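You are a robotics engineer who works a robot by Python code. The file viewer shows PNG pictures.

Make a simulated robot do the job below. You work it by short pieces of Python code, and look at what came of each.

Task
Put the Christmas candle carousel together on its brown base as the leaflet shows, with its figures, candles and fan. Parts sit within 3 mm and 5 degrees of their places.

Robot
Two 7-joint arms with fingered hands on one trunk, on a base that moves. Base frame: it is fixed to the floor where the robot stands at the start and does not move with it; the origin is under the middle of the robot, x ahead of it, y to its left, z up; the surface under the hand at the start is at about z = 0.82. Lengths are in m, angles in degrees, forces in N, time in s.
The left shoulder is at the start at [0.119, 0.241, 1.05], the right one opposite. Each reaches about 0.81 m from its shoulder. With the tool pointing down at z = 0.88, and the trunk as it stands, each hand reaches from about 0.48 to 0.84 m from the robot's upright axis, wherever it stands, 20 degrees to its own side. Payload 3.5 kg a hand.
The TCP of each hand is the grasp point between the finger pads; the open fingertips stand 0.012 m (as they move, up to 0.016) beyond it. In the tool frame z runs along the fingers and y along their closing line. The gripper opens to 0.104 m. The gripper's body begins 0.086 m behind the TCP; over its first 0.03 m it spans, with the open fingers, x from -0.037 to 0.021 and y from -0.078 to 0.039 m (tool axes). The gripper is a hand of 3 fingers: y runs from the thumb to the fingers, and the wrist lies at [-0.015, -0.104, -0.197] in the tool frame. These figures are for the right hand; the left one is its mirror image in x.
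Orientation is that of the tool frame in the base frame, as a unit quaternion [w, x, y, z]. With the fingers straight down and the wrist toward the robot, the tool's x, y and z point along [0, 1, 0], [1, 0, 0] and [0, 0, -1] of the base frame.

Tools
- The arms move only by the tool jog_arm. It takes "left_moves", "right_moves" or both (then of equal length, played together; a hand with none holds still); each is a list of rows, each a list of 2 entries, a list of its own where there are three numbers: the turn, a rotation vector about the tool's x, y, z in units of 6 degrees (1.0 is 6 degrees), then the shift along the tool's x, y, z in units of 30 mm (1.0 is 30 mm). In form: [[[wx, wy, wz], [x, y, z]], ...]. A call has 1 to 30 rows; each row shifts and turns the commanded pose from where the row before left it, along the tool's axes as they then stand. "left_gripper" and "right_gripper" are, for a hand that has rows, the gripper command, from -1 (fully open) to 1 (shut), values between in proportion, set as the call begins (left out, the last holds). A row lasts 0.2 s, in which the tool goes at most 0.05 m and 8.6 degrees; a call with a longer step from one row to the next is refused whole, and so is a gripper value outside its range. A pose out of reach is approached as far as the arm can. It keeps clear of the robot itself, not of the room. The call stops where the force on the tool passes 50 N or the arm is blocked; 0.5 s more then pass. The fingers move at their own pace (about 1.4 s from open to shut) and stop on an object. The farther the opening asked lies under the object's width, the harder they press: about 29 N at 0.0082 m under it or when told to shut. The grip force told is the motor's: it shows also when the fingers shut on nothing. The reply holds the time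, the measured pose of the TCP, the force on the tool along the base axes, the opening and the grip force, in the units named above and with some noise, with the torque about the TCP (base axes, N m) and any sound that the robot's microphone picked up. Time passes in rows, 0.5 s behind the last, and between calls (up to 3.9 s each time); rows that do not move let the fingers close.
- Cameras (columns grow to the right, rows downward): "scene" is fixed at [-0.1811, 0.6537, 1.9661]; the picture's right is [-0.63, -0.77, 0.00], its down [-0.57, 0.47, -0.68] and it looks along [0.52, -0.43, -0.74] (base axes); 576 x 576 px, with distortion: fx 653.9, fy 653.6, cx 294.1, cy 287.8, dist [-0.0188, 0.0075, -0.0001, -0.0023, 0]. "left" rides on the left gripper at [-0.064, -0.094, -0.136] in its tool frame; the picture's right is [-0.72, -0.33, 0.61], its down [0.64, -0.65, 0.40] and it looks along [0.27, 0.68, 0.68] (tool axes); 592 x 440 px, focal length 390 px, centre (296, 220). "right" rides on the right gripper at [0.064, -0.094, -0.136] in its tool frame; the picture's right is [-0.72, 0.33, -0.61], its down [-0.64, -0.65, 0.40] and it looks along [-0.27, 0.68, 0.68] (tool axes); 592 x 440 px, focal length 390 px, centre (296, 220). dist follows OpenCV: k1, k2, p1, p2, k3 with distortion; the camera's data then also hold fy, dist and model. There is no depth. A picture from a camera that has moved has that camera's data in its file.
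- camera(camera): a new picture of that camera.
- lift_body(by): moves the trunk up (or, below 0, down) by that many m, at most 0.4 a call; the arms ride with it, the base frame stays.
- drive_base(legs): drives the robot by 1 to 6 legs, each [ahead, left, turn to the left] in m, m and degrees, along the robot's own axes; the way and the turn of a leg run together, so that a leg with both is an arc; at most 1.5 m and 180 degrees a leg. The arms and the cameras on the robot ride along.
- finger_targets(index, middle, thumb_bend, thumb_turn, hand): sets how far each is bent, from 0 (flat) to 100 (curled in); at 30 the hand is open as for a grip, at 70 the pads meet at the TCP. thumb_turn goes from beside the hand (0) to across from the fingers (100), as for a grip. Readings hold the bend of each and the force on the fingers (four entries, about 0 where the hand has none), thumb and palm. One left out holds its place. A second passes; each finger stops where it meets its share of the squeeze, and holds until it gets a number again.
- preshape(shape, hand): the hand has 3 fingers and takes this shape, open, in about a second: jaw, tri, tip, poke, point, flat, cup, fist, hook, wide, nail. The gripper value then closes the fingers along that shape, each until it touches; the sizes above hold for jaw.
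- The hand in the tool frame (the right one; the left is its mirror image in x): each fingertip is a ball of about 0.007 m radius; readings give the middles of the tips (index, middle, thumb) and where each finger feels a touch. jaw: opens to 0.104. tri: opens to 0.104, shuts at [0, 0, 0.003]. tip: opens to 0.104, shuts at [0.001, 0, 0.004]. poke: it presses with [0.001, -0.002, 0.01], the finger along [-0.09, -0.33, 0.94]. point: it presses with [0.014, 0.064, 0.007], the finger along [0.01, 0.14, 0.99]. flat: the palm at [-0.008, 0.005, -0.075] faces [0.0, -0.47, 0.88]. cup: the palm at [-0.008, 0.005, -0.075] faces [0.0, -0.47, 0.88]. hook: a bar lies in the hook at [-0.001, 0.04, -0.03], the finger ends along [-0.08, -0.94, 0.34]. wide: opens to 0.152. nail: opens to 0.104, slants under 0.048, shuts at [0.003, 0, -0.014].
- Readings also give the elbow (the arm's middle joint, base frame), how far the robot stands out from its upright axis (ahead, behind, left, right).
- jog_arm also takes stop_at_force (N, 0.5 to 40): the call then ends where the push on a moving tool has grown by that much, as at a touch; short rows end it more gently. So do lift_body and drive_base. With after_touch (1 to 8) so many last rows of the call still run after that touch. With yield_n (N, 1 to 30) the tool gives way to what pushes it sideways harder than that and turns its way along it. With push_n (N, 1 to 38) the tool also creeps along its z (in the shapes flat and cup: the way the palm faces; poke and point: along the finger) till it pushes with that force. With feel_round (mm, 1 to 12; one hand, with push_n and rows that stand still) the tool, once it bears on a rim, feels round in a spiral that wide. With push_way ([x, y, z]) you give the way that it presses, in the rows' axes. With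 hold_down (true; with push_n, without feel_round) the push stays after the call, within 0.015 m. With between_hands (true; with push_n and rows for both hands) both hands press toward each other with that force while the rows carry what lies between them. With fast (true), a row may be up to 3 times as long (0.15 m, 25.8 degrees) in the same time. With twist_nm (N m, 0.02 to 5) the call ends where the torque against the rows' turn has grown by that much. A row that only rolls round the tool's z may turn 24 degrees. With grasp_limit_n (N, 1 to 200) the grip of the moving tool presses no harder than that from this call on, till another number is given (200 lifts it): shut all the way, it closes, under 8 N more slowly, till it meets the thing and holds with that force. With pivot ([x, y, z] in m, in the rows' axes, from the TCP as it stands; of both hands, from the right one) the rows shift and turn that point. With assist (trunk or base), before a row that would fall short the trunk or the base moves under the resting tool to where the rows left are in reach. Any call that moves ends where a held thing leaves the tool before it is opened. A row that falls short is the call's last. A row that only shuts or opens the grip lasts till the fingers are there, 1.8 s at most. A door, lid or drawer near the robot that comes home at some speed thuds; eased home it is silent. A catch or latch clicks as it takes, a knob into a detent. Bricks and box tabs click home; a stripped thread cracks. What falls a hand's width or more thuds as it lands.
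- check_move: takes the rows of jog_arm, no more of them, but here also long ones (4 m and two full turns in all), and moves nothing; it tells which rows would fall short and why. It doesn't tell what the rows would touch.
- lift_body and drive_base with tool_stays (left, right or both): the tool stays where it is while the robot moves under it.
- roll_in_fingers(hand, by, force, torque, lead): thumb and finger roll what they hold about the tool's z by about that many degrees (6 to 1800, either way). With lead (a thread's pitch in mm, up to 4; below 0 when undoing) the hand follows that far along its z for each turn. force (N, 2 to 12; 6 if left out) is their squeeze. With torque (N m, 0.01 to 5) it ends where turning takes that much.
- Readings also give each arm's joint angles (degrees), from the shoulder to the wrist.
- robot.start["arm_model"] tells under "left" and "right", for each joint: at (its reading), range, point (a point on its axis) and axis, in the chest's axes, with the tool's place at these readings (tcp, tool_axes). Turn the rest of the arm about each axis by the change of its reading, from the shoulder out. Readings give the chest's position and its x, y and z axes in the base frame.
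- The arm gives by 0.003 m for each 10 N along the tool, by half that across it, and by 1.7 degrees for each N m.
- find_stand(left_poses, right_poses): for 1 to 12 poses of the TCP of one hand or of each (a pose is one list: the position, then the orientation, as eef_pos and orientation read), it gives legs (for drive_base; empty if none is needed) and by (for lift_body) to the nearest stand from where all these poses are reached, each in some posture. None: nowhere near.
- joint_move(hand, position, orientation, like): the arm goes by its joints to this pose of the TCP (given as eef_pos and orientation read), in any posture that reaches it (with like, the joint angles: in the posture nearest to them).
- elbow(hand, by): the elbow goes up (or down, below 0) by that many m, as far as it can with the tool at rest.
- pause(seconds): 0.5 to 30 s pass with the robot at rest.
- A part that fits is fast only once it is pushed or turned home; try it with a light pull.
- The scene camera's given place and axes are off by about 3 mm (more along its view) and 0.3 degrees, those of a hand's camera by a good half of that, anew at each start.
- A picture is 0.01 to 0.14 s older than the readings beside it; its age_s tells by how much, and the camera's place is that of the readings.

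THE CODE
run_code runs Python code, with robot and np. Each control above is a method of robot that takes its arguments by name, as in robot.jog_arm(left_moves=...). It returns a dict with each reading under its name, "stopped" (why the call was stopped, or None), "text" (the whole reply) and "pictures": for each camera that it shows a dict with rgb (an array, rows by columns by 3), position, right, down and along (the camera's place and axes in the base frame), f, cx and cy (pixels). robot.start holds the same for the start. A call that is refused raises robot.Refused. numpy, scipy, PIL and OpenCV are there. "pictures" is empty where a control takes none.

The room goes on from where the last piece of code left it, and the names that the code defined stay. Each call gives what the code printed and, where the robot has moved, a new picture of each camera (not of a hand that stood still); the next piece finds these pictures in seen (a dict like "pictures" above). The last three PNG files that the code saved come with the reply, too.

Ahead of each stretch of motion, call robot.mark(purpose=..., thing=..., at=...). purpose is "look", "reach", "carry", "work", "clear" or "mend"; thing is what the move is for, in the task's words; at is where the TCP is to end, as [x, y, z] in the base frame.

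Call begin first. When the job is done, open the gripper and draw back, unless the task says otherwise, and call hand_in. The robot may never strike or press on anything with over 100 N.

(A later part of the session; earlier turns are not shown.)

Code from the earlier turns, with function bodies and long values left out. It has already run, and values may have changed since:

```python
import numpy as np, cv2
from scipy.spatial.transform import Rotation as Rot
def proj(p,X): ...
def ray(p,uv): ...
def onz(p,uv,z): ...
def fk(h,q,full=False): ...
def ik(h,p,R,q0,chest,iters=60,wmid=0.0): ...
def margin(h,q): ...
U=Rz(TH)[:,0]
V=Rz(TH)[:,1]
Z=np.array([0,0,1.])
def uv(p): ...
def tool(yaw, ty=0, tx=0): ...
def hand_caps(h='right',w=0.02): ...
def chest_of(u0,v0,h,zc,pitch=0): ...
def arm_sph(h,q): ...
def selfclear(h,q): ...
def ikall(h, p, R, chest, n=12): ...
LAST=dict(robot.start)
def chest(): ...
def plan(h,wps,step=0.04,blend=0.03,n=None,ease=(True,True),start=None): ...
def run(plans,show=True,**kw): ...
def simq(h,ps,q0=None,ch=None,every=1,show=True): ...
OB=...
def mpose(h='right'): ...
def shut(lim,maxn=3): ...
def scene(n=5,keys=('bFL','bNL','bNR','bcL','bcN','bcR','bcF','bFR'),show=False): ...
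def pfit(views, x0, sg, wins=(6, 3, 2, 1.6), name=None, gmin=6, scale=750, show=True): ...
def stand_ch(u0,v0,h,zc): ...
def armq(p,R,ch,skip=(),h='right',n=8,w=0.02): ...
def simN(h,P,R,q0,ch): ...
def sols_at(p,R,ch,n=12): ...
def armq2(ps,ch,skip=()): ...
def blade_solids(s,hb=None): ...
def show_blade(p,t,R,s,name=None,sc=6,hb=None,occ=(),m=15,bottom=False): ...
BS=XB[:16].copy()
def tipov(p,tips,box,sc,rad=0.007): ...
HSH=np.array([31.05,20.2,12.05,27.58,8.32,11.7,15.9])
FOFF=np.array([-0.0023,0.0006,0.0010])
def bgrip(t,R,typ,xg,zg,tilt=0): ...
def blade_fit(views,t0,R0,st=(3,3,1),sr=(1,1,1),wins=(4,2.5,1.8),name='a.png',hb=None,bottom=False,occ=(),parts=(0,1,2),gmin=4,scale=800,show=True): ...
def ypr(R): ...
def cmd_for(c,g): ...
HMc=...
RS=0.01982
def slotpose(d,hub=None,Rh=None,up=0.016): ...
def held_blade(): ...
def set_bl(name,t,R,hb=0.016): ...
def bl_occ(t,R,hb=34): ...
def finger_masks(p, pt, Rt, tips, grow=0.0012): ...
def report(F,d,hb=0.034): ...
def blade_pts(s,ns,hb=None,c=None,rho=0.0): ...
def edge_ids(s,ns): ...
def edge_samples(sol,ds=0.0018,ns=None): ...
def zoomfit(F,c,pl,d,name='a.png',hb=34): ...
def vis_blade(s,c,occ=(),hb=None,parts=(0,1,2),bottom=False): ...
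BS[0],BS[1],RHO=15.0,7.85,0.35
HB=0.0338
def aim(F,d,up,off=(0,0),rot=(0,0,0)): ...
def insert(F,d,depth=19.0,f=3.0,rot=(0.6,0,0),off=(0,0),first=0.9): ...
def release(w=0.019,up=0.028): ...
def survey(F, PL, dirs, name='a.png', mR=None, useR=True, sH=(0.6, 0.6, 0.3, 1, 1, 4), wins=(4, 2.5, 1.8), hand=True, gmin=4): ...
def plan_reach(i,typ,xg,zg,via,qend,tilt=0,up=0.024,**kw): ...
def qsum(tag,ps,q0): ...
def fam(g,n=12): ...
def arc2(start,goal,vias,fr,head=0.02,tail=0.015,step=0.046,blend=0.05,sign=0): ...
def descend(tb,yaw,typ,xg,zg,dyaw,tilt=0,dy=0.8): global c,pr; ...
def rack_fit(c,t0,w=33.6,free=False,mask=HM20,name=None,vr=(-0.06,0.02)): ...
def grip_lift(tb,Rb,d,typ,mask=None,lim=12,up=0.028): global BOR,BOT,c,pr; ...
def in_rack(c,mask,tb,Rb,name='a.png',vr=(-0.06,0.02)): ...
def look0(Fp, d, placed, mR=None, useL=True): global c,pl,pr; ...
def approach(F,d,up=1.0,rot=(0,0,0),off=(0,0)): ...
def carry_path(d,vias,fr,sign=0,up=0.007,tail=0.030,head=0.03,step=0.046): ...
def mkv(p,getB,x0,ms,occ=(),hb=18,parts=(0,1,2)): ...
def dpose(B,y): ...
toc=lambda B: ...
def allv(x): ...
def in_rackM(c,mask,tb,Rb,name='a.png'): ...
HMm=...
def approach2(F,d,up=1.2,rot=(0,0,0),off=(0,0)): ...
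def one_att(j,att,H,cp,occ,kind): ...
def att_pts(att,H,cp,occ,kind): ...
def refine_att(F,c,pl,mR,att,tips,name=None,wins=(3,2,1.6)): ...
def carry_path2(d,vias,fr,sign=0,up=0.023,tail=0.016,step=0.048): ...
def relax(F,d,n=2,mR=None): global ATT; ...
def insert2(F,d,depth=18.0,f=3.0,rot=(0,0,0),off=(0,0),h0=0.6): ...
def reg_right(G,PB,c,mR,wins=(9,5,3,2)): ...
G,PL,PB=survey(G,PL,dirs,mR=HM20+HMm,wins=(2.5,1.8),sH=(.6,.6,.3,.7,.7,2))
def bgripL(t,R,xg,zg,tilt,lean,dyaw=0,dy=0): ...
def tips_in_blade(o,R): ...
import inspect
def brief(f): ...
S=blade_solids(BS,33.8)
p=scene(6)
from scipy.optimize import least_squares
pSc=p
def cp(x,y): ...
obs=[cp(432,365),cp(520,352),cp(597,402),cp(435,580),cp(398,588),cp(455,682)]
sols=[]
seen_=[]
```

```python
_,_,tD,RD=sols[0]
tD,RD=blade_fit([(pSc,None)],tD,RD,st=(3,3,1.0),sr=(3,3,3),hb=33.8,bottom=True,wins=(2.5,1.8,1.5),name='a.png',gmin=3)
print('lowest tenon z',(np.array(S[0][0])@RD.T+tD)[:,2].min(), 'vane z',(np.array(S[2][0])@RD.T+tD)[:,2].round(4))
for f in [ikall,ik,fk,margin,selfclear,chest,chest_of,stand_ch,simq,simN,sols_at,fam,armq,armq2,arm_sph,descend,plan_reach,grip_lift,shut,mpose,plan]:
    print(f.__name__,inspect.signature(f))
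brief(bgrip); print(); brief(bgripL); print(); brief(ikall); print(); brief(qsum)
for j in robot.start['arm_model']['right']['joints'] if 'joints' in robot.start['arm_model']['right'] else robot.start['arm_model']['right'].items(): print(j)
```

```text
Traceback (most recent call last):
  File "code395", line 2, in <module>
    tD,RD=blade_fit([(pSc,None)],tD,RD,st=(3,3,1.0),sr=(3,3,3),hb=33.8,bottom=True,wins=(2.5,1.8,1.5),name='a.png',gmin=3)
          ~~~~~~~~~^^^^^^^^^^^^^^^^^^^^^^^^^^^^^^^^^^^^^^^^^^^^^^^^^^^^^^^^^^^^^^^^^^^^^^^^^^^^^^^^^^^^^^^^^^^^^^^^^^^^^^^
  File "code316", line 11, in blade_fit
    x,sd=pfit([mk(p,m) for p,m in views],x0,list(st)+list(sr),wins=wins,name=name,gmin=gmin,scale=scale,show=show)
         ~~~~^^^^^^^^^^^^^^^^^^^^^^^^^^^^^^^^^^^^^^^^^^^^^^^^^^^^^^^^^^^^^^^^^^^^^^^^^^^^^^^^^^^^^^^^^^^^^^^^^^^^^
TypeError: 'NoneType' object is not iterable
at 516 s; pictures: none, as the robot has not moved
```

```python
print(type(HMm),len(HMm),HMm[0] if len(HMm) else None)
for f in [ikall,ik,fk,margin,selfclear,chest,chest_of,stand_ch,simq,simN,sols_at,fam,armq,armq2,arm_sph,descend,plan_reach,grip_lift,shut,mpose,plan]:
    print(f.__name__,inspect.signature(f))
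brief(bgrip); print(); brief(bgripL); print(); brief(ikall); print(); brief(qsum)
am=robot.start['arm_model']['right']
print(am)
```

```text
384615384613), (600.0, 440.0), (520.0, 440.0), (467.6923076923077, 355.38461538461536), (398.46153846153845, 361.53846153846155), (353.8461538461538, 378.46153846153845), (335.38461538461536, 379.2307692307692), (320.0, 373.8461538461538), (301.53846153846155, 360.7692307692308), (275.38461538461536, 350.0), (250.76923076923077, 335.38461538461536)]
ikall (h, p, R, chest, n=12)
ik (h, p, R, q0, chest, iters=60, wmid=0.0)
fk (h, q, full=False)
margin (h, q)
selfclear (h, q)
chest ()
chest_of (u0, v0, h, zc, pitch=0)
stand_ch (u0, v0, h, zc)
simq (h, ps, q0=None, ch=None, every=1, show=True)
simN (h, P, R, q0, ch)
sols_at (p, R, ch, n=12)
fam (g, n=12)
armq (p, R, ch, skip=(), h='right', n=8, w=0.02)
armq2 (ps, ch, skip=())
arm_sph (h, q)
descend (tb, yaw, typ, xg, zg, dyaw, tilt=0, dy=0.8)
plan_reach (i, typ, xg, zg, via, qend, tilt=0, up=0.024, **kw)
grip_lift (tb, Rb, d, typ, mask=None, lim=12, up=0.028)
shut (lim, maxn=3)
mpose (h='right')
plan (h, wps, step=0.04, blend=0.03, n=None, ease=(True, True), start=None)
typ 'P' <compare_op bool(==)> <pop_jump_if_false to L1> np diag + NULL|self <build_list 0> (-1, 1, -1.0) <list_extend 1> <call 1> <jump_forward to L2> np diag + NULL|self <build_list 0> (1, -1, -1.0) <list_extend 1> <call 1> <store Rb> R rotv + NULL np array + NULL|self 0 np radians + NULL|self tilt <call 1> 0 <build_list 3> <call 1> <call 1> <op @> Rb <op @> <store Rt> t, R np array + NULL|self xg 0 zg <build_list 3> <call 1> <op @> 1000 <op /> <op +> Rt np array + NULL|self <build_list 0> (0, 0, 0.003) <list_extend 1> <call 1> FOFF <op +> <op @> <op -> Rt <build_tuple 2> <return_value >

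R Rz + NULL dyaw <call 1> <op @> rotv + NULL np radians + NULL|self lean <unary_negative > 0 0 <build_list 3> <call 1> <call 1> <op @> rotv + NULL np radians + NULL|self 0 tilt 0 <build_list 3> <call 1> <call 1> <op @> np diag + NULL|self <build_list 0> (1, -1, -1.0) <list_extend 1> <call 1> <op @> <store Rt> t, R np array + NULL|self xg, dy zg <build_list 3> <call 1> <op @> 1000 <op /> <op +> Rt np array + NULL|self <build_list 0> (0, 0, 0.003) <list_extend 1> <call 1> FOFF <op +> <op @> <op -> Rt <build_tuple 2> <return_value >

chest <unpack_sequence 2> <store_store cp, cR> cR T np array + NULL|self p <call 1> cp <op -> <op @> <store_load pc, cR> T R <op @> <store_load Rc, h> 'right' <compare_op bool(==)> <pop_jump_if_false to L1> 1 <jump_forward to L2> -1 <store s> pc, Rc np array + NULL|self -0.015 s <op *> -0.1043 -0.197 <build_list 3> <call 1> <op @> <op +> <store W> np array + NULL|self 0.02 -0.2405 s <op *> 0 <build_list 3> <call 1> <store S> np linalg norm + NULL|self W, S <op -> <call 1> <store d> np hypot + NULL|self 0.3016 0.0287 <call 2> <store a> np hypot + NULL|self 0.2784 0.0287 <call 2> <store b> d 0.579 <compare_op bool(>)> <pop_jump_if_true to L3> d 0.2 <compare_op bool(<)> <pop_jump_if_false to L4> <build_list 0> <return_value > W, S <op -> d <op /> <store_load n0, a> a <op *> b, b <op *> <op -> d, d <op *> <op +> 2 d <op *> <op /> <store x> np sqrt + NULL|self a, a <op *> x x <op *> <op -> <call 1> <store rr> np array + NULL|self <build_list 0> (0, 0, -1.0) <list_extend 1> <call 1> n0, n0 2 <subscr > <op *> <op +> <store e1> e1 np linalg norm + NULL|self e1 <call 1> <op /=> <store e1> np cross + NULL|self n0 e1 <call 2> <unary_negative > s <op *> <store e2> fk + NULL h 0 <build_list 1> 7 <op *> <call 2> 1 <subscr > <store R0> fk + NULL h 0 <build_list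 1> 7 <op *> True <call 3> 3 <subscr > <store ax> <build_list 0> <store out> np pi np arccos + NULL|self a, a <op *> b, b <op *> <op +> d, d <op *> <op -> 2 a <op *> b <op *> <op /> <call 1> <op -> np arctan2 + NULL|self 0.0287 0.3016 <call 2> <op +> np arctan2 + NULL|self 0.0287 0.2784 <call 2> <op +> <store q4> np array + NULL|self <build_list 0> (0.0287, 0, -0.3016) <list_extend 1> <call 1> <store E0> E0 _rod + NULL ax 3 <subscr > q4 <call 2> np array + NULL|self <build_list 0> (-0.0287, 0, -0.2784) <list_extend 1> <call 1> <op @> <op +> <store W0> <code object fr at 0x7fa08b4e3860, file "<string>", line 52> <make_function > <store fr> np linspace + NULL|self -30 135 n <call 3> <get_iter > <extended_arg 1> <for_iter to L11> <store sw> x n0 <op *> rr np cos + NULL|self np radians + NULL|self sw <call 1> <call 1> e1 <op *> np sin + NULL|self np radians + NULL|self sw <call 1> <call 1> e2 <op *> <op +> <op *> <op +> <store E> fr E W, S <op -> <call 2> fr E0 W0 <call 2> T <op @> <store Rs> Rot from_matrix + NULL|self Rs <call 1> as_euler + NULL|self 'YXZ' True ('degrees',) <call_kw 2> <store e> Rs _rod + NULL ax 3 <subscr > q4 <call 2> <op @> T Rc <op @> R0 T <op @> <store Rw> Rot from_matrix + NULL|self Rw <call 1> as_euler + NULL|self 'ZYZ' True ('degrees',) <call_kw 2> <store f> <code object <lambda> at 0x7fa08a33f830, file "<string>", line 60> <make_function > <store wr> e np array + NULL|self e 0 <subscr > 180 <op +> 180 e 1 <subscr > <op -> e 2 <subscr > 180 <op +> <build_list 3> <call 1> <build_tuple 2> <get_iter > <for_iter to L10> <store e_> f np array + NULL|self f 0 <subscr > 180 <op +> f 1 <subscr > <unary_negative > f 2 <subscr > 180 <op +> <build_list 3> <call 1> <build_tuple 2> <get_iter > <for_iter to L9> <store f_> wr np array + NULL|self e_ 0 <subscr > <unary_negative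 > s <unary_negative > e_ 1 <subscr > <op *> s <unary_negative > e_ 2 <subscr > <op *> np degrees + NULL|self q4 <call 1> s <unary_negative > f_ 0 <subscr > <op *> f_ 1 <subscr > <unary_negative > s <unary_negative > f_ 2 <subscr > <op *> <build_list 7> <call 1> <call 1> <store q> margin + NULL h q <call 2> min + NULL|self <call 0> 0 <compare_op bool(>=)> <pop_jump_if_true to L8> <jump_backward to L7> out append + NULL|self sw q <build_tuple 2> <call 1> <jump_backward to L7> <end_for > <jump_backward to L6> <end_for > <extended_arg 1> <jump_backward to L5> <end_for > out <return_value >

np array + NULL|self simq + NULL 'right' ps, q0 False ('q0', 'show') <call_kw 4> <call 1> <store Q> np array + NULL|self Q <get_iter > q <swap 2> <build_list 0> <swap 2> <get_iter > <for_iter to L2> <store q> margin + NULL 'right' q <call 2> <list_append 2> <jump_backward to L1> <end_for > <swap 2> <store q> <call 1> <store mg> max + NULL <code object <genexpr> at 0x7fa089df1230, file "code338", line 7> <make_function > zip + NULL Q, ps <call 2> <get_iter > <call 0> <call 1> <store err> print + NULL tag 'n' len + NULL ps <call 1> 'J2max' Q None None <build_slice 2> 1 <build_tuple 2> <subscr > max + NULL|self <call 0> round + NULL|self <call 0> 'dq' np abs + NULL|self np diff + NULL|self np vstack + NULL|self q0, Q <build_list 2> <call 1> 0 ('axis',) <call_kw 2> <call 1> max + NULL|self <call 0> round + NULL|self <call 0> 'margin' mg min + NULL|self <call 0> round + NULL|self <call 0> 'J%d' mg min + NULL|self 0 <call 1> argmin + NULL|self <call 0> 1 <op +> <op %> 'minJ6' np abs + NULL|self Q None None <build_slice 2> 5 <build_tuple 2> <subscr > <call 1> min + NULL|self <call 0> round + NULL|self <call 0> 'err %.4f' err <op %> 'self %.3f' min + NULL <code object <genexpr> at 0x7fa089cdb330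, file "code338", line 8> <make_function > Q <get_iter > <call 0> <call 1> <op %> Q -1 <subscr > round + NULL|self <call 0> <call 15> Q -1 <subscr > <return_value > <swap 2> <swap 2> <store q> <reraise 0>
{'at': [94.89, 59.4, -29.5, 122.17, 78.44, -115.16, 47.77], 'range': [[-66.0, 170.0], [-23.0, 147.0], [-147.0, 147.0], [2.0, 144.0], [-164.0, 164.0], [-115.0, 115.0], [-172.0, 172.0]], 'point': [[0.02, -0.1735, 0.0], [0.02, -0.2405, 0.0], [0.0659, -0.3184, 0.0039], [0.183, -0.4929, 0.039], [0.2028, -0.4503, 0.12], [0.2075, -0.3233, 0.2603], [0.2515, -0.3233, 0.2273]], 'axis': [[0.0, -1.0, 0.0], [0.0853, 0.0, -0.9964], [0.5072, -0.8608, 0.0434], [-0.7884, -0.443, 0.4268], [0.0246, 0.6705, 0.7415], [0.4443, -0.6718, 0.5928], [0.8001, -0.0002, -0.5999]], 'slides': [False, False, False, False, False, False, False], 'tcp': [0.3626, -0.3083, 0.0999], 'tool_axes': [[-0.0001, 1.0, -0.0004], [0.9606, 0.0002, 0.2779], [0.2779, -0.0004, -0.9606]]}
at 516 s; pictures: none, as the robot has not moved
```

```python
ch=chest(); print(uv(ch[0]),ch[1].round(3))
def psi(R):
    y=R[:,1]; return np.degrees(np.arctan2(y@V,y@U))
ts,Rs=slotpose(90,up=HB-0.016)
for nm,(t_,R_) in dict(slot=(ts,Rs),fallen=(tD,RD)).items():
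  for typ in 'PM':
    for tilt in (-40,-30,-20,-10,0,10,20,30,40):
        g=bgrip(t_,R_,typ,8,-9,tilt)
        so=ikall('right',g[0],g[1],ch,n=34)
        if so:
            b=max(so,key=lambda s:margin('right',s[1]).min())
            print(nm,typ,tilt,'psi',round(psi(g[1])),len(so),'best margin',margin('right',b[1]).min().round(),b[1].round(),'sw',round(b[0]))
        else: print(nm,typ,tilt,'psi',round(psi(g[1])),'none')
print('G in hand',((G['ot']-FOFF)*1e3).round(2),Rot.from_matrix(np.diag([1,-1,-1.])@G['oR']).as_euler('ZYX',degrees=True).round(2))
```

```text
[ 0.0145 -0.0383  1.2153] [[ 0.607 -0.792  0.074]
 [ 0.786  0.611  0.093]
 [-0.119  0.002  0.993]]
slot P -40 psi 179 47 best margin 47.0 [101.  32. -95.  73. -34.  68.  49.] sw 95
slot P -30 psi 179 44 best margin 41.0 [ 108.   25. -105.   65.  -29.   74.   52.] sw 105
slot P -20 psi 179 39 best margin 33.0 [ 112.   16. -114.   54.  -23.   82.   55.] sw 115
slot P -10 psi 179 36 best margin 21.0 [ 112.    5. -122.   38.  -18.   94.   57.] sw 125
slot P 0 psi 179 none
slot P 10 psi 179 none
slot P 20 psi 179 none
slot P 30 psi 179 none
slot P 40 psi 179 none
slot M -40 psi -1 49 best margin 24.0 [ 75.  31. -66. 120.  28. -91. 122.] sw 70
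slot M -30 psi -1 50 best margin 30.0 [101.  30. -91. 114.  47. -85. 132.] sw 95
slot M -20 psi -1 40 best margin 37.0 [ 119.   22. -108.  107.   64.  -77.  132.] sw 115
slot M -10 psi -1 30 best margin 35.0 [ 122.   15. -111.   99. -106.   80.  -57.] sw 120
slot M 0 psi -1 24 best margin 31.0 [ 123.    8. -113.   89.   82.  -84.  113.] sw 125
slot M 10 psi -1 20 best margin 24.0 [ 124.    1. -117.   79.   89.  -88.  104.] sw 130
slot M 20 psi -1 16 best margin 17.0 [ 120.   -6. -116.   67.   89.  -96.   93.] sw 130
slot M 30 psi -1 14 best margin 10.0 [ 116.  -13. -117.   53.   88. -104.   81.] sw 130
slot M 40 psi -1 6 best margin 1.0 [ 105.  -22. -107.   32.   67. -114.   65.] sw 115
fallen P -40 psi 18 61 best margin 34.0 [  88.   48. -109.   84.   60.  -81.   40.] sw 105
fallen P -30 psi 18 59 best margin 38.0 [  90.   52. -109.   84.   67.  -75.   40.] sw 105
fallen P -20 psi 18 58 best margin 43.0 [  86.   57. -101.   82.   71.  -72.   38.] sw 100
fallen P -10 psi 18 59 best margin 46.0 [  86.   60. -101.   81.   79.  -66.   37.] sw 100
fallen P 0 psi 18 56 best margin 51.0 [ 77.  64. -89.  79.  84. -64.  33.] sw 95
fallen P 10 psi 18 56 best margin 56.0 [ 74.  66. -86.  77.  93. -59.  30.] sw 95
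fallen P 20 psi 18 55 best margin 60.0 [ 68.  68. -81.  74. 103. -55.  25.] sw 95
fallen P 30 psi 18 55 best margin 57.0 [ 47.  67. -54.  71. 104. -58.  22.] sw 85
fallen P 40 psi 18 55 best margin 54.0 [ 36.  65. -40.  67. 110. -59.  19.] sw 80
fallen M -40 psi -162 none
fallen M -30 psi -162 none
fallen M -20 psi -162 none
fallen M -10 psi -162 none
fallen M 0 psi -162 none
fallen M 10 psi -162 none
fallen M 20 psi -162 none
fallen M 30 psi -162 none
fallen M 40 psi -162 none
G in hand [-3.96 -0.46 -4.81] [-1.89  0.25  0.61]
at 516 s; pictures: none, as the robot has not moved
```

```python
for cpp in hand_caps('right',0.004): print([np.round(np.array(a)*1e3,1) for a in cpp[:3]], cpp[3:] )
brief(finger_masks); print(); brief(descend); print(); brief(tipov); print(); brief(release); print(); brief(insert2); print(); brief(aim); print(); brief(approach2)
print(HMc)
```

```text
swap 2> <get_iter > <for_iter to L7> <store t> W r_ grow <op +> e1 np cos + NULL|self t <call 1> <op *> e2 np sin + NULL|self t <call 1> <op *> <op +> <op *> <op +> <list_append 2> <jump_backward to L6> <end_for > <swap 2> <store t> <call 1> <call 2> <call 1> <extended_arg 1> <jump_backward to L5> <end_for > out append + NULL|self cv2 convexHull + NULL|self np float32 + NULL|self np vstack + NULL|self Q <call 1> <call 1> <call 1> None None <build_slice 2> 0 <build_tuple 2> <subscr > tolist + NULL|self <call 0> <call 1> <extended_arg 1> <jump_backward to L4> <end_for > <extended_arg 2> <jump_backward to L1> <end_for > out <return_value > <swap 2> <swap 2> <store t> <reraise 0>

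poseR + NULL yaw, dyaw <op +> <call 1> rotv + NULL np radians + NULL|self <build_list 0> (0, 1.9, 0) <list_extend 1> <call 1> <call 1> <op @> <store Rg> tb poseR + NULL yaw <call 1> np array + NULL|self xg 0 0 <build_list 3> <call 1> <op @> 1000 <op /> <op +> <store piv> bgrip + NULL piv, Rg np array + NULL|self 0 dy, typ 'P' <compare_op bool(==)> <pop_jump_if_false to L1> 1 <jump_forward to L2> -1 <op *> 0 <build_list 3> <call 1> <op @> 1000 <op /> <op +> Rg, typ 0 zg, xg 0.033 <op *> <op -> tilt <call 6> <store g> cmd_for + NULL c g <call 2> <store gc> print + NULL uv + NULL gc 0 <subscr > CMD 'right' <subscr > 0 <subscr > <op -> <call 1> 1000 <op *> round + NULL|self 1 <call 1> <call 1> plan + NULL 'right' gc 0 <subscr > Z 0.014 <op *> <op +> gc 1 <subscr > <build_tuple 2> gc <build_list 2> 0.007 0.006 ('step', 'blend') <call_kw 4> <store ps> run + NULL 'right' ps <build_map 1> 1.5 ('stop_at_force',) <call_kw 2> <store r> fin + NULL <call 0> shot + NULL 'right' 3 <call 2> <store_global pr> cal + NULL pr <call 1> <store_global c> <return_const None>

cal + NULL p <call 1> <store c> tcp_from + NULL p <call 1> <unpack_sequence 2> <store_store pt, Rt> crop + NULL p, box sc None 0.7 ('gamma',) <call_kw 5> <store im> ImageDraw Draw + NULL|self im <call 1> <store d> tips <get_iter > <extended_arg 1> <for_iter to L6> <store t> pt, Rt np array + NULL|self t <call 1> <op @> <op +> <store_load W, W> c 'position' <subscr > <op -> <store_load v, v> np linalg norm + NULL|self v <call 1> <op /=> <store v> np cross + NULL|self v Z <call 2> <store_load a, a> np linalg norm + NULL|self a <call 1> <op /=> <store a> np cross + NULL|self v, a <call 2> <store b> proj + NULL c np array + NULL|self W <build_list 1> np linspace + NULL|self 0 6.28 40 <call 3> <get_iter > k <swap 2> <build_list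 0> <swap 2> <get_iter > <for_iter to L3> <store_load k, W> rad, a np cos + NULL|self k <call 1> <op *> b np sin + NULL|self k <call 1> <op *> <op +> <op *> <op +> <list_append 2> <jump_backward to L2> <end_for > <swap 2> <store k> <op +> <call 1> <call 2> <get_iter > <for_iter to L5> <unpack_sequence 2> <store u_> <store v_> u_ 0.5 <op +> box 0 <subscr > <op -> sc <op *> v_ 0.5 <op +> box 1 <subscr > <op -> sc <op *> <store b_> <store a_> d ellipse + NULL|self a_ 1.2 <op -> b_ 1.2 <op -> a_ 1.2 <op +> b_ 1.2 <op +> <build_list 4> (0, 255, 0) ('fill',) <call_kw 2> <jump_backward to L4> <end_for > <extended_arg 1> <jump_backward to L1> <end_for > im <return_value > <swap 2> <swap 2> <store k> <reraise 0>

CMD 'right' <subscr > <unpack_sequence 2> <store_store p0, R0> p0, R0 <build_tuple 2> p0 Z 0.0007 <op *> <op +> R0 <build_tuple 2> p0 Z 0.004 <op *> <op +> R0 <build_tuple 2> p0 Z 0.014 <op *> <op +> R0 <build_tuple 2> p0 Z up <op *> <op +> R0 <build_tuple 2> <build_list 5> <store ps> mark + NULL 'clear' 'blade' ps -1 <subscr > 0 <subscr > <call 3> run + NULL 'right' ps <build_map 1> gval + NULL w <call 1> ('right_gripper',) <call_kw 2> <store r> fin + NULL <call 0> r <return_value >

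aim + NULL F, d h0, off rot <call 5> <unpack_sequence 2> <store_store g, _> slotpose + NULL d <build_list 1> F 'H' <subscr > <list_extend 1> <call_intrinsic_1 INTRINSIC_LIST_TO_TUPLE> <call_function_ex 0> 1 <subscr > None None <build_slice 2> 2 <build_tuple 2> <subscr > <store ax> <build_list 0> (0, 0.1, 0.6, 1.6, 3) <list_extend 1> list + NULL np arange + NULL|self 6 depth, h0 <op +> 3.5 <call 3> <call 1> <op +> depth, h0 <op +> <build_list 1> <op +> <store ds> ds <get_iter > s <swap 2> <build_list 0> <swap 2> <get_iter > <for_iter to L2> <store_load s, g> 0 <subscr > ax, s <op *> 1000 <op /> <op -> g 1 <subscr > <build_tuple 2> <list_append 2> <jump_backward to L1> <end_for > <store ps> <store s> mpose + NULL 'right' <call 1> 0 <subscr > 2 <subscr > <store z0> run + NULL 'right' ps <build_map 1> f ('stop_at_force',) <call_kw 2> <store r> fin + NULL <call 0> print + NULL 'sank' round + NULL z0 mpose + NULL 'right' <call 1> 0 <subscr > 2 <subscr > <op -> 1000 <op *> F 'e' <subscr > 2 <subscr > <op -> 1 <call 2> <call 2> r <return_value > <swap 2> <swap 2> <store s> <reraise 0>

slotpose + NULL d <build_list 1> F 'H' <subscr > <list_extend 1> <call_intrinsic_1 INTRINSIC_LIST_TO_TUPLE> 'up' 0 <build_map 1> <call_function_ex 1> <unpack_sequence 2> <store_store ts, Rs> Rs Rot from_euler + NULL|self 'ZYX' rot True ('degrees',) <call_kw 3> as_matrix + NULL|self <call 0> <op @> <store Rto> ts, Rs np array + NULL|self off 0 <subscr > off 1 <subscr > up <build_list 3> <call 1> <op @> 1000 <op /> <op +> Rto None None <build_slice 2> 2 <build_tuple 2> <subscr > HB <op *> <op +> <store tto> F 'tcp' <subscr > <unpack_sequence 2> <store_store pt, Rt> Rto, F 'B' <subscr > 1 <subscr > T <op @> <store dR> CMD 'right' <subscr > <unpack_sequence 2> <store_store P0, R0> P0, tto dR, pt F 'B'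 <subscr > 0 <subscr > <op -> <op @> <op +> pt <op -> <op +> dR, R0 <op @> <build_tuple 2> tto, Rto <build_tuple 2> <build_tuple 2> <return_value >

aim + NULL F, d up, off rot <call 5> <unpack_sequence 2> <store_store g, Bexp> CMD 'right' <subscr > <unpack_sequence 2> <store_store P0, R0> print + NULL uv + NULL g 0 <subscr > P0 <op -> <call 1> 1000 <op *> round + NULL|self 2 <call 1> <call 1> slotpose + NULL d <build_list 1> F 'H' <subscr > <list_extend 1> <call_intrinsic_1 INTRINSIC_LIST_TO_TUPLE> <call_function_ex 0> 1 <subscr > None None <build_slice 2> 2 <build_tuple 2> <subscr > <store_load ax, F> 'e' <subscr > 2 <subscr > up <op -> 1000 <op /> <store h> Rot from_matrix + NULL|self g 1 <subscr > R0 T <op @> <call 1> as_rotvec + NULL|self <call 0> <store rv> min + NULL 1 np radians + NULL|self 6 <call 1> max + NULL np linalg norm + NULL|self rv <call 1> 1e-06 <call 2> <op /> <call 2> <store f> g 0 <subscr > ax, h <op *> <op +> <store top> P0, top P0 <op -> f <op *> <op +> ax, h <op *> 0.12 <op *> <op -> rotv + NULL rv, f <op *> <call 1> R0 <op @> <build_tuple 2> <build_list 1> (0.62, 0.34, 0.1, 0) <get_iter > s <swap 2> <build_list 0> <swap 2> <get_iter > <for_iter to L2> <store_load s, g> 0 <subscr > ax, h <op *> s <op *> <op +> g 1 <subscr > <build_tuple 2> <list_append 2> <jump_backward to L1> <end_for > <swap 2> <store s> <op +> <store ps> run + NULL 'right' ps <build_map 1> 2 ('stop_at_force',) <call_kw 2> <store r> fin + NULL <call 0> r <return_value > <swap 2> <swap 2> <store s> <reraise 0>
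[[(249.23076923076923, 324.61538461538464), (251.53846153846155, 310.7692307692308), (261.53846153846155, 301.2307692307692), (273.8461538461538, 301.2307692307692), (280.0, 298.1538461538462), (286.1538461538462, 301.2307692307692), (292.3076923076923, 303.8461538461538), (289.2307692307692, 295.38461538461536), (298.46153846153845, 279.2307692307692), (286.1538461538462, 293.8461538461538), (272.3076923076923, 280.7692307692308), (259.2307692307692, 284.61538461538464), (259.2307692307692, 276.9230769230769), (272.3076923076923, 260.0), (283.0769230769231, 240.0), (310.7692307692308, 218.46153846153845), (600.0, 4.615384615384613), (600.0, 440.0), (520.0, 440.0), (467.6923076923077, 355.38461538461536), (398.46153846153845, 361.53846153846155), (353.8461538461538, 378.46153846153845), (335.38461538461536, 379.2307692307692), (320.0, 373.8461538461538), (301.53846153846155, 360.7692307692308), (275.38461538461536, 350.0), (250.76923076923077, 335.38461538461536)]]
at 516 s; pictures: none, as the robot has not moved
```

```python
for cpp in hand_caps('right',0.004): print([np.round(np.array(a)*1e3,1).tolist() for a in cpp[:3]], cpp[3:] )
brief(finger_masks); print()
brief(cmd_for); print()
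brief(shut); print()
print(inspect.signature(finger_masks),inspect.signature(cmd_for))
try:
    tD2,RD2=blade_fit([(pSc,[])],tD,RD,st=(3,3,1.0),sr=(3,3,3),hb=33.8,bottom=True,wins=(2.5,1.8,1.5),name='a.png',gmin=2)
except Exception as e: print('ERR',e)
```

```text
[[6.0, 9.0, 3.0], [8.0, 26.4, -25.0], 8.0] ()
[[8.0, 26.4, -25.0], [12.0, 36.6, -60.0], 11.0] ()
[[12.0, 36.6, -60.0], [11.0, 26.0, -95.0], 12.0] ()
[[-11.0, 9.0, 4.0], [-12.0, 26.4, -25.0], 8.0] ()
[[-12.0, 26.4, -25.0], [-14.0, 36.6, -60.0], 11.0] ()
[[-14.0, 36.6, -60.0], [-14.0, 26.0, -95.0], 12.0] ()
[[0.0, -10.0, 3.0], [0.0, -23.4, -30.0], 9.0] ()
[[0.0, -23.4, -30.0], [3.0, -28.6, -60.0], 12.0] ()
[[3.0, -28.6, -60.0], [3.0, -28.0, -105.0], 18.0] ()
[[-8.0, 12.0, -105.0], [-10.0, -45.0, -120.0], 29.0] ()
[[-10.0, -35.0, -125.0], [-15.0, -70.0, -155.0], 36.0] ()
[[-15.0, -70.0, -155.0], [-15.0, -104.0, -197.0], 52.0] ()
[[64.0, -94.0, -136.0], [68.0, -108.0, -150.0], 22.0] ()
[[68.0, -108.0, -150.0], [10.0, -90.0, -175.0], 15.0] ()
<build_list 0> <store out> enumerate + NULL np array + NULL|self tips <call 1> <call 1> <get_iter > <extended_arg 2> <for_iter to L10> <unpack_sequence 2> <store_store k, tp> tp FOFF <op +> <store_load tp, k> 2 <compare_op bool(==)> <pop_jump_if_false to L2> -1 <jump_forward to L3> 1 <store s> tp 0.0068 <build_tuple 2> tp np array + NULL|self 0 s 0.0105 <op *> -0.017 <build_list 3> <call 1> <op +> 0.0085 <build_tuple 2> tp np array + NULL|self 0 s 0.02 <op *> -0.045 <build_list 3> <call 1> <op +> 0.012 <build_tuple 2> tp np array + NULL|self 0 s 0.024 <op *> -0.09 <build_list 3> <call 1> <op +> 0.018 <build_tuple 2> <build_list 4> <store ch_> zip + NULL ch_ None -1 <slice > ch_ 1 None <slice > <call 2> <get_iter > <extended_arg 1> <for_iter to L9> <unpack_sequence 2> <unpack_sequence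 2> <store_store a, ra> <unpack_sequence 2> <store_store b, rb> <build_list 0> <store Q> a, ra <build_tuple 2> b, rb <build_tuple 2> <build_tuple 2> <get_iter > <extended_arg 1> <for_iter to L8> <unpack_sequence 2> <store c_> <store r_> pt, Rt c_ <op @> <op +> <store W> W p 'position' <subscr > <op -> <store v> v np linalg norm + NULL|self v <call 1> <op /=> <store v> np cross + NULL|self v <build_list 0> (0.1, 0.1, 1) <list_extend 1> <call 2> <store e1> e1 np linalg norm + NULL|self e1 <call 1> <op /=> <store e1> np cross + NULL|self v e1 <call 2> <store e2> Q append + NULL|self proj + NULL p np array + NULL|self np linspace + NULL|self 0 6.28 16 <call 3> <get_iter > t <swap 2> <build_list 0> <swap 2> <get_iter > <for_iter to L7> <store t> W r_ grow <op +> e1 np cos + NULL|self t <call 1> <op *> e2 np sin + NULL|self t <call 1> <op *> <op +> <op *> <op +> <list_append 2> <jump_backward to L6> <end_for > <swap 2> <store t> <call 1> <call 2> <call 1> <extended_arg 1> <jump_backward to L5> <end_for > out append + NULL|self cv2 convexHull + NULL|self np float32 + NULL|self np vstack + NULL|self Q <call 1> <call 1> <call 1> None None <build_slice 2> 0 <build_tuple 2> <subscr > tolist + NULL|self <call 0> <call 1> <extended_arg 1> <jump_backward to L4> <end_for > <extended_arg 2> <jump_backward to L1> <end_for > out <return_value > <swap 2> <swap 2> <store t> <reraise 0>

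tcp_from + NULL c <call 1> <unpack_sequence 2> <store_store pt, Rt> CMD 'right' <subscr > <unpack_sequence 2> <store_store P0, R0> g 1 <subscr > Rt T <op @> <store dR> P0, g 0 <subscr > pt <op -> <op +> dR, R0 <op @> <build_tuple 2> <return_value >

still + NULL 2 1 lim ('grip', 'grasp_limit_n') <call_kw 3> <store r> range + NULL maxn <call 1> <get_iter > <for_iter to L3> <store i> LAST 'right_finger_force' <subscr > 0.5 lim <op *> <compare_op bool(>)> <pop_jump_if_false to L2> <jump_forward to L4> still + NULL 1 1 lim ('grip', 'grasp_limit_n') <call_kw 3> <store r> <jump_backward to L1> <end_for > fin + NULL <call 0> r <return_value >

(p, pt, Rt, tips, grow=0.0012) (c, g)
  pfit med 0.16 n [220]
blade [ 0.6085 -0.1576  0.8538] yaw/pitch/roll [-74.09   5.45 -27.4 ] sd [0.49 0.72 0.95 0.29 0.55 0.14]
at 516 s; pictures: a.png
```

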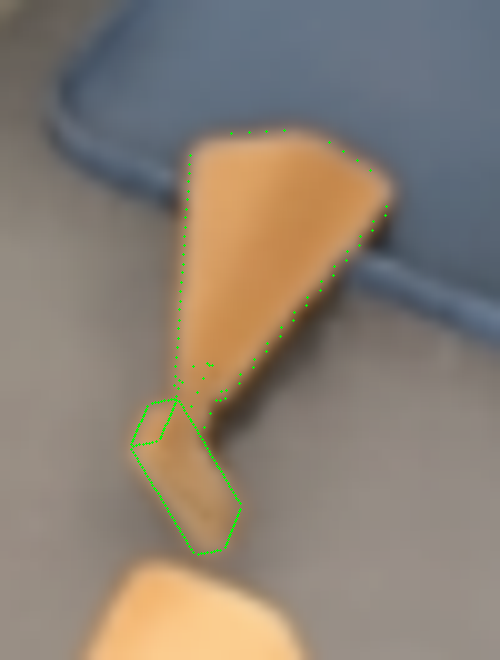

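```python
from scipy.spatial import ConvexHull
def hull_dist(Pts,Vv):
    # distance of points to convex hull (dense surface sampling)
    H=ConvexHull(Vv); out=[]
    g=np.array([(a,b,1-a-b) for a in np.linspace(0,1,61) for b in np.linspace(0,1,61) if a+b<=1.0001])
    Sx=np.vstack([g@Vv[s] for s in H.simplices])
    from scipy.spatial import cKDTree
    return cKDTree(Sx)
Sol=[np.array(s_[0])*1e3 for s_ in S]
def nb(ang):
    Rr=Rot.from_euler('z',ang,degrees=True).as_matrix(); c0=np.array([-19.82,0,0])
    return [ (v-c0)@Rr.T+c0 for v in Sol]
TR={k:[hull_dist(None,v) for v in nb(a)] for k,a in (('ccw',60),('cw',-60),('own',0))}
TIPS=np.array([[6.3,8.9,4.6],[-10.6,7.8,4.0],[-0.3,-9.0,2.7]])
def chain(k):
    s=-1 if k==2 else 1; tp=TIPS[k]
    a=[(tp,6.8),(tp+np.array([0,s*10.5,-17]),8.5),(tp+np.array([0,s*20,-45]),12)]
    P=[];r=[]
    for (p0,r0),(p1,r1) in zip(a[:-1],a[1:]):
        for f in np.linspace(0,1,12): P.append(p0+(p1-p0)*f); r.append(r0+(r1-r0)*f)
    return np.array(P),np.array(r)
def evalgrip(typ,xg,zg,tilt,short=0):
    Rb=np.diag([-1,1,-1.]) if typ=='P' else np.diag([1,-1,-1.])
    Rt=Rot.from_euler('y',tilt,degrees=True).as_matrix()@Rb
    o=np.array([xg,0,zg])-Rt@np.array([0,0,3.])
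    res=[]
    for k in range(3):
        P,r=chain(k); Pw=P@Rt.T+o
        dn=min((t_.query(Pw+[0,0,short])[0]-r).min() for kk in ('ccw','cw') for t_ in TR[kk])
        dv=(TR['own'][2].query(Pw)[0]-r).min()
        res.append((Pw[0][[0,2]].round(1).tolist(),round(dn,1),round(dv,1)))
    return res
for typ,xg,zg,tilt in [('M',10.7,-6.5,10),('P',4,-8,0),('P',5.5,-8.5,-10),('P',5.5,-8,0),('P',6,-7.5,0),('P',5.5,-7,10),('P',5.5,-6,15),('P',5.5,-5.5,20),('P',6,-5,25)]:
    print(typ,xg,zg,tilt,'idx/mid/thumb (x,z),nb,vane',evalgrip(typ,xg,zg,tilt), '| 3mm short',[e[1] for e in evalgrip(typ,xg,zg,tilt,3)])
```

```text
M 10.7 -6.5 10 idx/mid/thumb (x,z),nb,vane [([16.6, -9.2], np.float64(14.3), np.float64(0.2)), ([0.1, -5.6], np.float64(0.9), np.float64(16.4)), ([10.5, -6.2], np.float64(8.9), np.float64(5.7))] | 3mm short [np.float64(14.6), np.float64(1.6), np.float64(9.6)]
P 4 -8 0 idx/mid/thumb (x,z),nb,vane [([-2.3, -9.6], np.float64(-4.2), np.float64(18.1)), ([14.6, -9.0], np.float64(10.6), np.float64(1.4)), ([4.3, -7.7], np.float64(1.8), np.float64(12.0))] | 3mm short [np.float64(-3.0), np.float64(11.5), np.float64(2.9)]
P 5.5 -8.5 -10 idx/mid/thumb (x,z),nb,vane [([-0.4, -11.2], np.float64(-5.1), np.float64(16.5)), ([16.1, -7.6], np.float64(10.1), np.float64(-0.2)), ([5.7, -8.2], np.float64(1.0), np.float64(10.5))] | 3mm short [np.float64(-3.6), np.float64(11.3), np.float64(2.5)]
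P 5.5 -8 0 idx/mid/thumb (x,z),nb,vane [([-0.8, -9.6], np.float64(-3.0), np.float64(16.6)), ([16.1, -9.0], np.float64(12.0), np.float64(-0.0)), ([5.8, -7.7], np.float64(2.9), np.float64(10.6))] | 3mm short [np.float64(-1.9), np.float64(12.8), np.float64(4.1)]
P 6 -7.5 0 idx/mid/thumb (x,z),nb,vane [([-0.3, -9.1], np.float64(-2.4), np.float64(16.1)), ([16.6, -8.5], np.float64(12.6), np.float64(-0.6)), ([6.3, -7.2], np.float64(3.6), np.float64(10.2))] | 3mm short [np.float64(-1.2), np.float64(13.4), np.float64(4.7)]
P 5.5 -7 10 idx/mid/thumb (x,z),nb,vane [([-1.0, -7.5], np.float64(-1.0), np.float64(16.5)), ([15.8, -9.8], np.float64(13.7), np.float64(0.1)), ([5.8, -6.8], np.float64(4.8), np.float64(10.8))] | 3mm short [np.float64(-0.3), np.float64(14.1), np.float64(5.6)]
P 5.5 -6 15 idx/mid/thumb (x,z),nb,vane [([-1.0, -5.9], np.float64(-0.1), np.float64(16.5)), ([15.5, -9.7], np.float64(14.4), np.float64(0.2)), ([5.9, -5.8], np.float64(5.7), np.float64(11.0))] | 3mm short [np.float64(0.4), np.float64(14.6), np.float64(6.3)]
P 5.5 -5.5 20 idx/mid/thumb (x,z),nb,vane [([-1.0, -4.8], np.float64(0.5), np.float64(16.2)), ([15.1, -10.1], np.float64(14.9), np.float64(0.3)), ([5.9, -5.3], np.float64(6.3), np.float64(11.2))] | 3mm short [np.float64(0.9), np.float64(14.9), np.float64(6.7)]
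P 6 -5 25 idx/mid/thumb (x,z),nb,vane [([-0.4, -3.8], np.float64(1.5), np.float64(15.5)), ([15.2, -10.4], np.float64(15.5), np.float64(-0.0)), ([6.4, -4.9], np.float64(7.2), np.float64(10.9))] | 3mm short [np.float64(1.6), np.float64(15.5), np.float64(7.4)]
at 516 s; pictures: none, as the robot has not moved
```

```python
tD,RD=tD2,RD2@Rot.from_euler('x',-3,degrees=True).as_matrix()
print({k:LAST[k] for k in LAST if not k.startswith('right') and k not in('text','pictures')})
print('left tcp',uv(np.array(LAST['left_eef_pos'])))
for dv in (0.08,0.12,0.16):
    ch2=(ch[0]+V*dv,ch[1])
    for nm,(t_,R_) in dict(slot=(ts,Rs),hover=(ts+Z*0.04,Rs),fallen=(tD,RD)).items():
        g=bgrip(t_,R_,'P',5,-6,17)
        so=[s for s in ikall('right',g[0],g[1],ch2,n=12) if s[1][5]<0]
        print(dv,nm)
        for s in so[::2] if nm=='fallen' else so: print('    ',round(s[0]),s[1].round(),margin('right',s[1]).min().round())
    lp=mpose('left'); so=ikall('left',lp[0],lp[1],ch2,n=12); print(' left',[(round(s[0]),s[1].round().tolist()) for s in so][::3])
```

```text
{'stopped': 'stopped in row 10 (right hand): the held thing left the tool; the commanded pose is now the measured one', 'clock': 515.5, 'left_eef_pos': [0.1779, 0.4766, 0.9916], 'left_orientation': [0.38, 0.626, 0.661, -0.162], 'left_ft_force': [0.7, -1.1, 0.3], 'left_moment': [0.07, 0.02, 0.03], 'left_gripper_width': 0.1036, 'left_finger_force': 0.0, 'left_shape': 'jaw', 'left_bend': [30.0, 30.0, 30.0, 97.0], 'left_finger forces': [0.1, 0.0, 0.1, 0.0, 0.0, 0.0], 'left_fingertips': [[-0.0065, 0.0582, 0.002], [0.0108, 0.0586, 0.0039], [0.0006, -0.0599, 0.0027]], 'left_joint angles': [65.6, 45.0, -59.1, 64.7, 135.1, -67.9, -34.5], 'left_elbow': [-0.1816, 0.4158, 1.1062], 'trunk travel left (down, up)': [-0.31, 0.444], 'robot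 x, y, heading': [-0.0014, -0.0619, 52.4], 'stands out': [0.616, 0.24, 0.507, 0.604], 'chest position': [0.0266, -0.0312, 1.2153], 'chest axes': [[0.6066, 0.7861, -0.1187], [-0.7916, 0.6111, 0.0018], [0.0739, 0.0928, 0.9929]], 'arm_model': {'left': {'at': [137.02, 30.71, -62.21, 105.66, 91.53, -115.17, 74.01], 'range': [[-66.0, 170.0], [-23.0, 147.0], [-147.0, 147.0], [2.0, 144.0], [-164.0, 164.0], [-115.0, 115.0], [-172.0, 172.0]], 'point': [[0.02, 0.1735, 0.0], [0.02, 0.2405, 0.0], [0.073, 0.2867, 0.0569], [0.1958, 0.3727, 0.2083], [0.1948, 0.3034, 0.2713], [0.1589, 0.1386, 0.3573], [0.2028, 0.1387, 0.3243]], 'axis': [[0.0, -1.0, 0.0], [-0.7316, 0.0, 0.6817], [-0.5861, -0.5106, -0.629], [0.8095, -0.4009, -0.4289], [0.1901, 0.8702, -0.4545], [-0.5769, -0.2756, -0.7689], [-0.7998, -0.0004, 0.6002]], 'slides': [False, False, False, False, False, False, False], 'tcp': [0.3139, 0.1236, 0.1968], 'tool_axes': [[-0.0005, 1.0, 0.0001], [0.9607, 0.0004, 0.2776], [0.2776, 0.0002, -0.9607]]}, 'right': {'at': [94.89, 59.4, -29.5, 122.17, 78.44, -115.16, 47.77], 'range': [[-66.0, 170.0], [-23.0, 147.0], [-147.0, 147.0], [2.0, 144.0], [-164.0, 164.0], [-115.0, 115.0], [-172.0, 172.0]], 'point': [[0.02, -0.1735, 0.0], [0.02, -0.2405, 0.0], [0.0659, -0.3184, 0.0039], [0.183, -0.4929, 0.039], [0.2028, -0.4503, 0.12], [0.2075, -0.3233, 0.2603], [0.2515, -0.3233, 0.2273]], 'axis': [[0.0, -1.0, 0.0], [0.0853, 0.0, -0.9964], [0.5072, -0.8608, 0.0434], [-0.7884, -0.443, 0.4268], [0.0246, 0.6705, 0.7415], [0.4443, -0.6718, 0.5928], [0.8001, -0.0002, -0.5999]], 'slides': [False, False, False, False, False, False, False], 'tcp': [0.3626, -0.3083, 0.0999], 'tool_axes': [[-0.0001, 1.0, -0.0004], [0.9606, 0.0002, 0.2779], [0.2779, -0.0004, -0.9606]]}}, 'cut short': 'leg 1', "left joints allow a turn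 about the tool's z of": [30.0, -150.0], 'stopped in row 4 (right hand)': "the force on the tool changed by as much as was asked; the commanded pose now lies on the row's line, as far along as the tool got", 'stopped in row 3 (right hand)': "the force on the tool changed by as much as was asked; the commanded pose now lies on the row's line, as far along as the tool got", 'left_mean force': [-0.02, 0.14, 0.14], 'stopped in row 1 (right hand)': 'the held thing left the tool; the commanded pose is now the measured one', 'stopped in row 6 (right hand)': "the force on the tool changed by as much as was asked; the commanded pose now lies on the row's line, as far along as the tool got", 'stopped in row 17 (right hand)': "the force on the tool changed by as much as was asked; the commanded pose now lies on the row's line, as far along as the tool got", 'stopped in row 8 (right hand)': "the force on the tool changed by as much as was asked; the commanded pose now lies on the row's line, as far along as the tool got", 'stopped in row 5 (right hand)': "the force on the tool changed by as much as was asked; the commanded pose now lies on the row's line, as far along as the tool got", 'stopped in row 14 (right hand)': "the force on the tool changed by as much as was asked; the commanded pose now lies on the row's line, as far along as the tool got", 'stopped in row 15 (right hand)': "the force on the tool changed by as much as was asked; the commanded pose now lies on the row's line, as far along as the tool got", 'stopped in row 10 (right hand)': 'the held thing left the tool; the commanded pose is now the measured one', 'stopped in row 9 (right hand)': "the force on the tool changed by as much as was asked; the commanded pose now lies on the row's line, as far along as the tool got",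 'heard': 'thud, thud'}
left tcp [0.3281 0.3887 0.9916]
0.08 slot
0.08 hover
0.08 fallen
     -30 [  47.   17.   54.   69.   -4. -111.  -26.] 4.0
     0 [  35.   28.   34.   69.   26. -108.   -8.] 7.0
     30 [ 27.  43.  13.  69.  54. -96.   6.] 19.0
     60 [ 27.  60. -12.  69.  78. -80.  13.] 35.0
     90 [ 50.  73. -59.  69. 102. -63.  13.] 52.0
     120 [ 104.   71. -135.   69.  133.  -47.    3.] 12.0
 left [(-15, [41.0, -3.0, 20.0, 86.0, 61.0, -111.0, -19.0]), (0, [39.0, 7.0, 8.0, 86.0, -107.0, 101.0, 166.0]), (30, [40.0, 26.0, -15.0, 86.0, 95.0, -80.0, -12.0]), (45, [44.0, 35.0, -28.0, 86.0, -74.0, 70.0, 166.0]), (75, [63.0, 49.0, -64.0, 86.0, 133.0, -52.0, -26.0]), (90, [78.0, 52.0, -87.0, 86.0, -29.0, 45.0, 143.0]), (135, [-65.0, 142.0, 32.0, 86.0, -145.0, -47.0, -81.0])]
0.12 slot
     105 [ 108.   16. -104.   51.  137. -113. -101.] 2.0
     120 [ 114.   13. -119.   51.  148. -109. -106.] 6.0
     135 [ 119.   10. -133.   51.  160. -106. -113.] 4.0
0.12 hover
     120 [ 117.   12. -118.   48.  150. -114. -105.] 1.0
     135 [ 122.    9. -133.   48.  161. -111. -112.] 3.0
0.12 fallen
     -30 [  48.   21.   57.   65.   -4. -111.  -30.] 4.0
     0 [  35.   32.   37.   65.   27. -108.  -13.] 7.0
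     30 [ 26.  46.  17.  65.  54. -97.  -0.] 18.0
     60 [ 23.  61.  -7.  65.  79. -82.   7.] 33.0
     90 [ 43.  75. -51.  65. 105. -65.   6.] 50.0
     120 [ 103.   74. -135.   65.  135.  -50.   -4.] 12.0
 left [(-15, [37.0, -6.0, 16.0, 94.0, 60.0, -110.0, -15.0]), (0, [35.0, 4.0, 6.0, 94.0, -109.0, 99.0, 170.0]), (45, [41.0, 35.0, -29.0, 94.0, 101.0, -66.0, -8.0]), (60, [50.0, 43.0, -45.0, 94.0, -67.0, 55.0, 168.0]), (90, [78.0, 51.0, -88.0, 94.0, 147.0, -38.0, -32.0]), (120, [108.0, 44.0, -132.0, 94.0, -161.0, -35.0, -70.0]), (135, [-64.0, 144.0, 32.0, 94.0, 41.0, 40.0, 93.0])]
0.16 slot
     105 [ 110.   25. -105.   64.  138. -110.  -99.] 5.0
     120 [ 117.   22. -121.   64.  148. -105. -106.] 10.0
     135 [ 124.   17. -136.   64.  159. -102. -113.] 5.0
0.16 hover
     105 [ 114.   24. -105.   61.  141. -114.  -98.] 1.0
     120 [ 121.   21. -121.   61.  151. -110. -105.] 5.0
     135 [ 127.   16. -136.   61.  161. -107. -112.] 3.0
0.16 fallen
     -30 [  48.   27.   60.   60.   -4. -110.  -34.] 5.0
     0 [  35.   36.   40.   60.   26. -107.  -18.] 8.0
     30 [ 25.  48.  20.  60.  55. -97.  -6.] 18.0
     60 [ 22.  63.  -3.  60.  81. -83.  -0.] 32.0
     90 [ 38.  76. -45.  60. 107. -67.  -1.] 48.0
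     120 [  99.   76. -131.   60.  137.  -54.  -11.] 16.0
 left [(-15, [32.0, -10.0, 12.0, 100.0, 59.0, -108.0, -12.0]), (15, [31.0, 12.0, -8.0, 100.0, 78.0, -86.0, -3.0]), (60, [48.0, 42.0, -47.0, 100.0, 107.0, -50.0, -5.0]), (90, [78.0, 50.0, -89.0, 100.0, 142.0, -30.0, -26.0]), (120, [108.0, 42.0, -132.0, 100.0, -155.0, -27.0, -76.0]), (135, [-63.0, 146.0, 33.0, 100.0, 50.0, 35.0, 86.0])]
at 516 s; pictures: none, as the robot has not moved
```

```python
def best_m(g,ch2,n=23):
    so=[s for s in ikall('right',g[0],g[1],ch2,n=n) if s[1][5]<0]
    if not so: return None
    return max(so,key=lambda s:margin('right',s[1]).min())
brief(chest_of); print()
for tilt in (0,10,15):
  for dz in (0,0.06,0.12):
    for dv in (0.06,0.12,0.18):
        ch2=(ch[0]+V*dv+Z*dz,ch[1]); row=[]
        for nm,(t_,R_) in dict(slot=(ts,Rs),hover=(ts+Z*0.04,Rs),fallen=(tD,RD)).items():
            b=best_m(bgrip(t_,R_,'P',5,-6,tilt),ch2)
            row.append('none' if b is None else 'm%d sw%d %s'%(margin('right',b[1]).min(),b[0],b[1].round().astype(int).tolist()))
        print(tilt,dz,dv,' | '.join(row))
```

```text
Rz + NULL TH h <op +> <call 1> <store R> xy + NULL u0, v0 zc <call 3> R np array + NULL|self 0.363 np sin + NULL|self np radians + NULL|self pitch <call 1> <call 1> <op *> 0 0 <build_list 3> <call 1> <op @> <op +> R Ry + NULL pitch <call 1> <op @> <build_tuple 2> <return_value >

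0 0 0.06 m15 sw112 [112, 14, -111, 51, 147, -99, -112] | m11 sw112 [115, 13, -110, 47, 149, -104, -111] | m53 sw97 [77, 71, -90, 78, 90, -62, 23]
0 0 0.12 m18 sw105 [112, 28, -106, 68, 142, -97, -108] | m14 sw105 [116, 27, -106, 66, 145, -101, -106] | m53 sw97 [69, 77, -82, 76, 92, -62, 14]
0 0 0.18 m19 sw105 [116, 39, -110, 81, 142, -95, -109] | m15 sw105 [121, 38, -110, 78, 145, -99, -107] | m52 sw97 [56, 80, -69, 70, 96, -63, 4]
0 0.06 0.06 m19 sw112 [106, 15, -112, 52, 144, -94, -115] | m17 sw112 [110, 15, -111, 52, 146, -97, -113] | m58 sw97 [64, 66, -82, 70, 88, -57, 20]
0 0.06 0.12 m23 sw105 [106, 29, -107, 70, 138, -92, -110] | m19 sw105 [110, 29, -106, 69, 141, -95, -108] | m58 sw97 [55, 70, -73, 68, 90, -57, 11]
0 0.06 0.18 m24 sw105 [109, 40, -110, 82, 138, -90, -111] | m21 sw105 [114, 40, -110, 81, 141, -93, -109] | m59 sw105 [58, 74, -81, 62, 101, -54, -1]
0 0.12 0.06 m23 sw105 [97, 15, -105, 50, 135, -92, -116] | m20 sw105 [101, 16, -105, 52, 137, -94, -113] | m56 sw90 [50, 57, -66, 58, 82, -55, 14]
0 0.12 0.12 m27 sw105 [99, 28, -107, 68, 134, -87, -113] | m24 sw105 [104, 29, -107, 70, 137, -90, -111] | m53 sw82 [38, 59, -47, 56, 79, -59, 4]
0 0.12 0.18 m29 sw105 [101, 39, -109, 81, 133, -86, -114] | m26 sw105 [107, 40, -110, 82, 136, -89, -112] | m46 sw67 [28, 55, -21, 49, 70, -66, -10]
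10 0 0.06 m4 sw127 [111, 2, -124, 33, 156, -110, -114] | none | m56 sw97 [72, 73, -85, 74, 100, -59, 18]
10 0 0.12 m13 sw120 [116, 18, -120, 59, 150, -102, -109] | m8 sw120 [120, 17, -119, 56, 153, -107, -108] | m54 sw97 [62, 77, -76, 70, 104, -61, 9]
10 0 0.18 m14 sw112 [118, 31, -116, 74, 145, -101, -106] | m11 sw120 [126, 28, -124, 72, 153, -103, -109] | m51 sw97 [51, 79, -64, 62, 107, -64, -2]
10 0.06 0.06 m10 sw127 [106, 3, -126, 35, 154, -104, -117] | m7 sw127 [110, 2, -125, 34, 155, -108, -115] | m60 sw97 [59, 66, -77, 65, 99, -54, 14]
10 0.06 0.12 m16 sw120 [111, 19, -121, 60, 147, -96, -112] | m14 sw120 [115, 19, -120, 60, 149, -100, -110] | m58 sw97 [51, 70, -68, 61, 103, -57, 3]
10 0.06 0.18 m19 sw112 [111, 32, -117, 75, 141, -95, -108] | m16 sw112 [116, 32, -116, 75, 143, -99, -107] | m50 sw90 [37, 69, -46, 52, 100, -63, -7]
10 0.12 0.06 m13 sw120 [98, 2, -119, 31, 145, -101, -118] | m11 sw120 [102, 4, -119, 35, 146, -103, -116] | m50 sw67 [36, 51, -33, 52, 75, -64, 5]
10 0.12 0.12 m20 sw112 [101, 19, -114, 58, 138, -94, -111] | m18 sw112 [105, 20, -113, 60, 140, -97, -109] | m44 sw60 [31, 50, -19, 46, 72, -68, -6]
10 0.12 0.18 m24 sw112 [104, 31, -117, 74, 136, -90, -111] | m21 sw112 [109, 32, -117, 75, 139, -93, -109] | m32 sw-7 [39, 35, 44, 34, 14, -83, -33]
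15 0 0.06 none | none | m57 sw97 [68, 73, -82, 71, 106, -58, 16]
15 0 0.12 m9 sw127 [117, 13, -127, 53, 155, -105, -110] | m4 sw127 [120, 12, -126, 51, 156, -110, -109] | m54 sw97 [59, 77, -72, 67, 109, -61, 6]
15 0 0.18 m12 sw120 [120, 26, -123, 70, 149, -102, -107] | m8 sw120 [124, 26, -123, 68, 151, -107, -106] | m50 sw97 [49, 78, -62, 58, 113, -65, -5]
15 0.06 0.06 none | none | m58 sw97 [57, 67, -75, 62, 106, -54, 10]
15 0.06 0.12 m13 sw120 [109, 15, -120, 55, 146, -101, -109] | m10 sw127 [115, 13, -127, 54, 154, -103, -111] | m54 sw97 [49, 69, -67, 57, 109, -57, 0]
15 0.06 0.18 m18 sw120 [114, 27, -124, 71, 145, -96, -109] | m14 sw120 [118, 27, -123, 71, 147, -100, -108] | m44 sw82 [33, 66, -36, 47, 99, -68, -11]
15 0.12 0.06 none | none | m46 sw60 [34, 48, -24, 48, 74, -67, 1]
15 0.12 0.12 m17 sw120 [102, 14, -121, 52, 143, -97, -112] | m15 sw120 [107, 15, -120, 54, 145, -100, -110] | m38 sw37 [31, 43, 3, 41, 57, -76, -13]
15 0.12 0.18 m22 sw120 [107, 26, -124, 69, 141, -92, -111] | m20 sw120 [112, 27, -124, 71, 144, -95, -110] | none
at 516 s; pictures: none, as the robot has not moved
```

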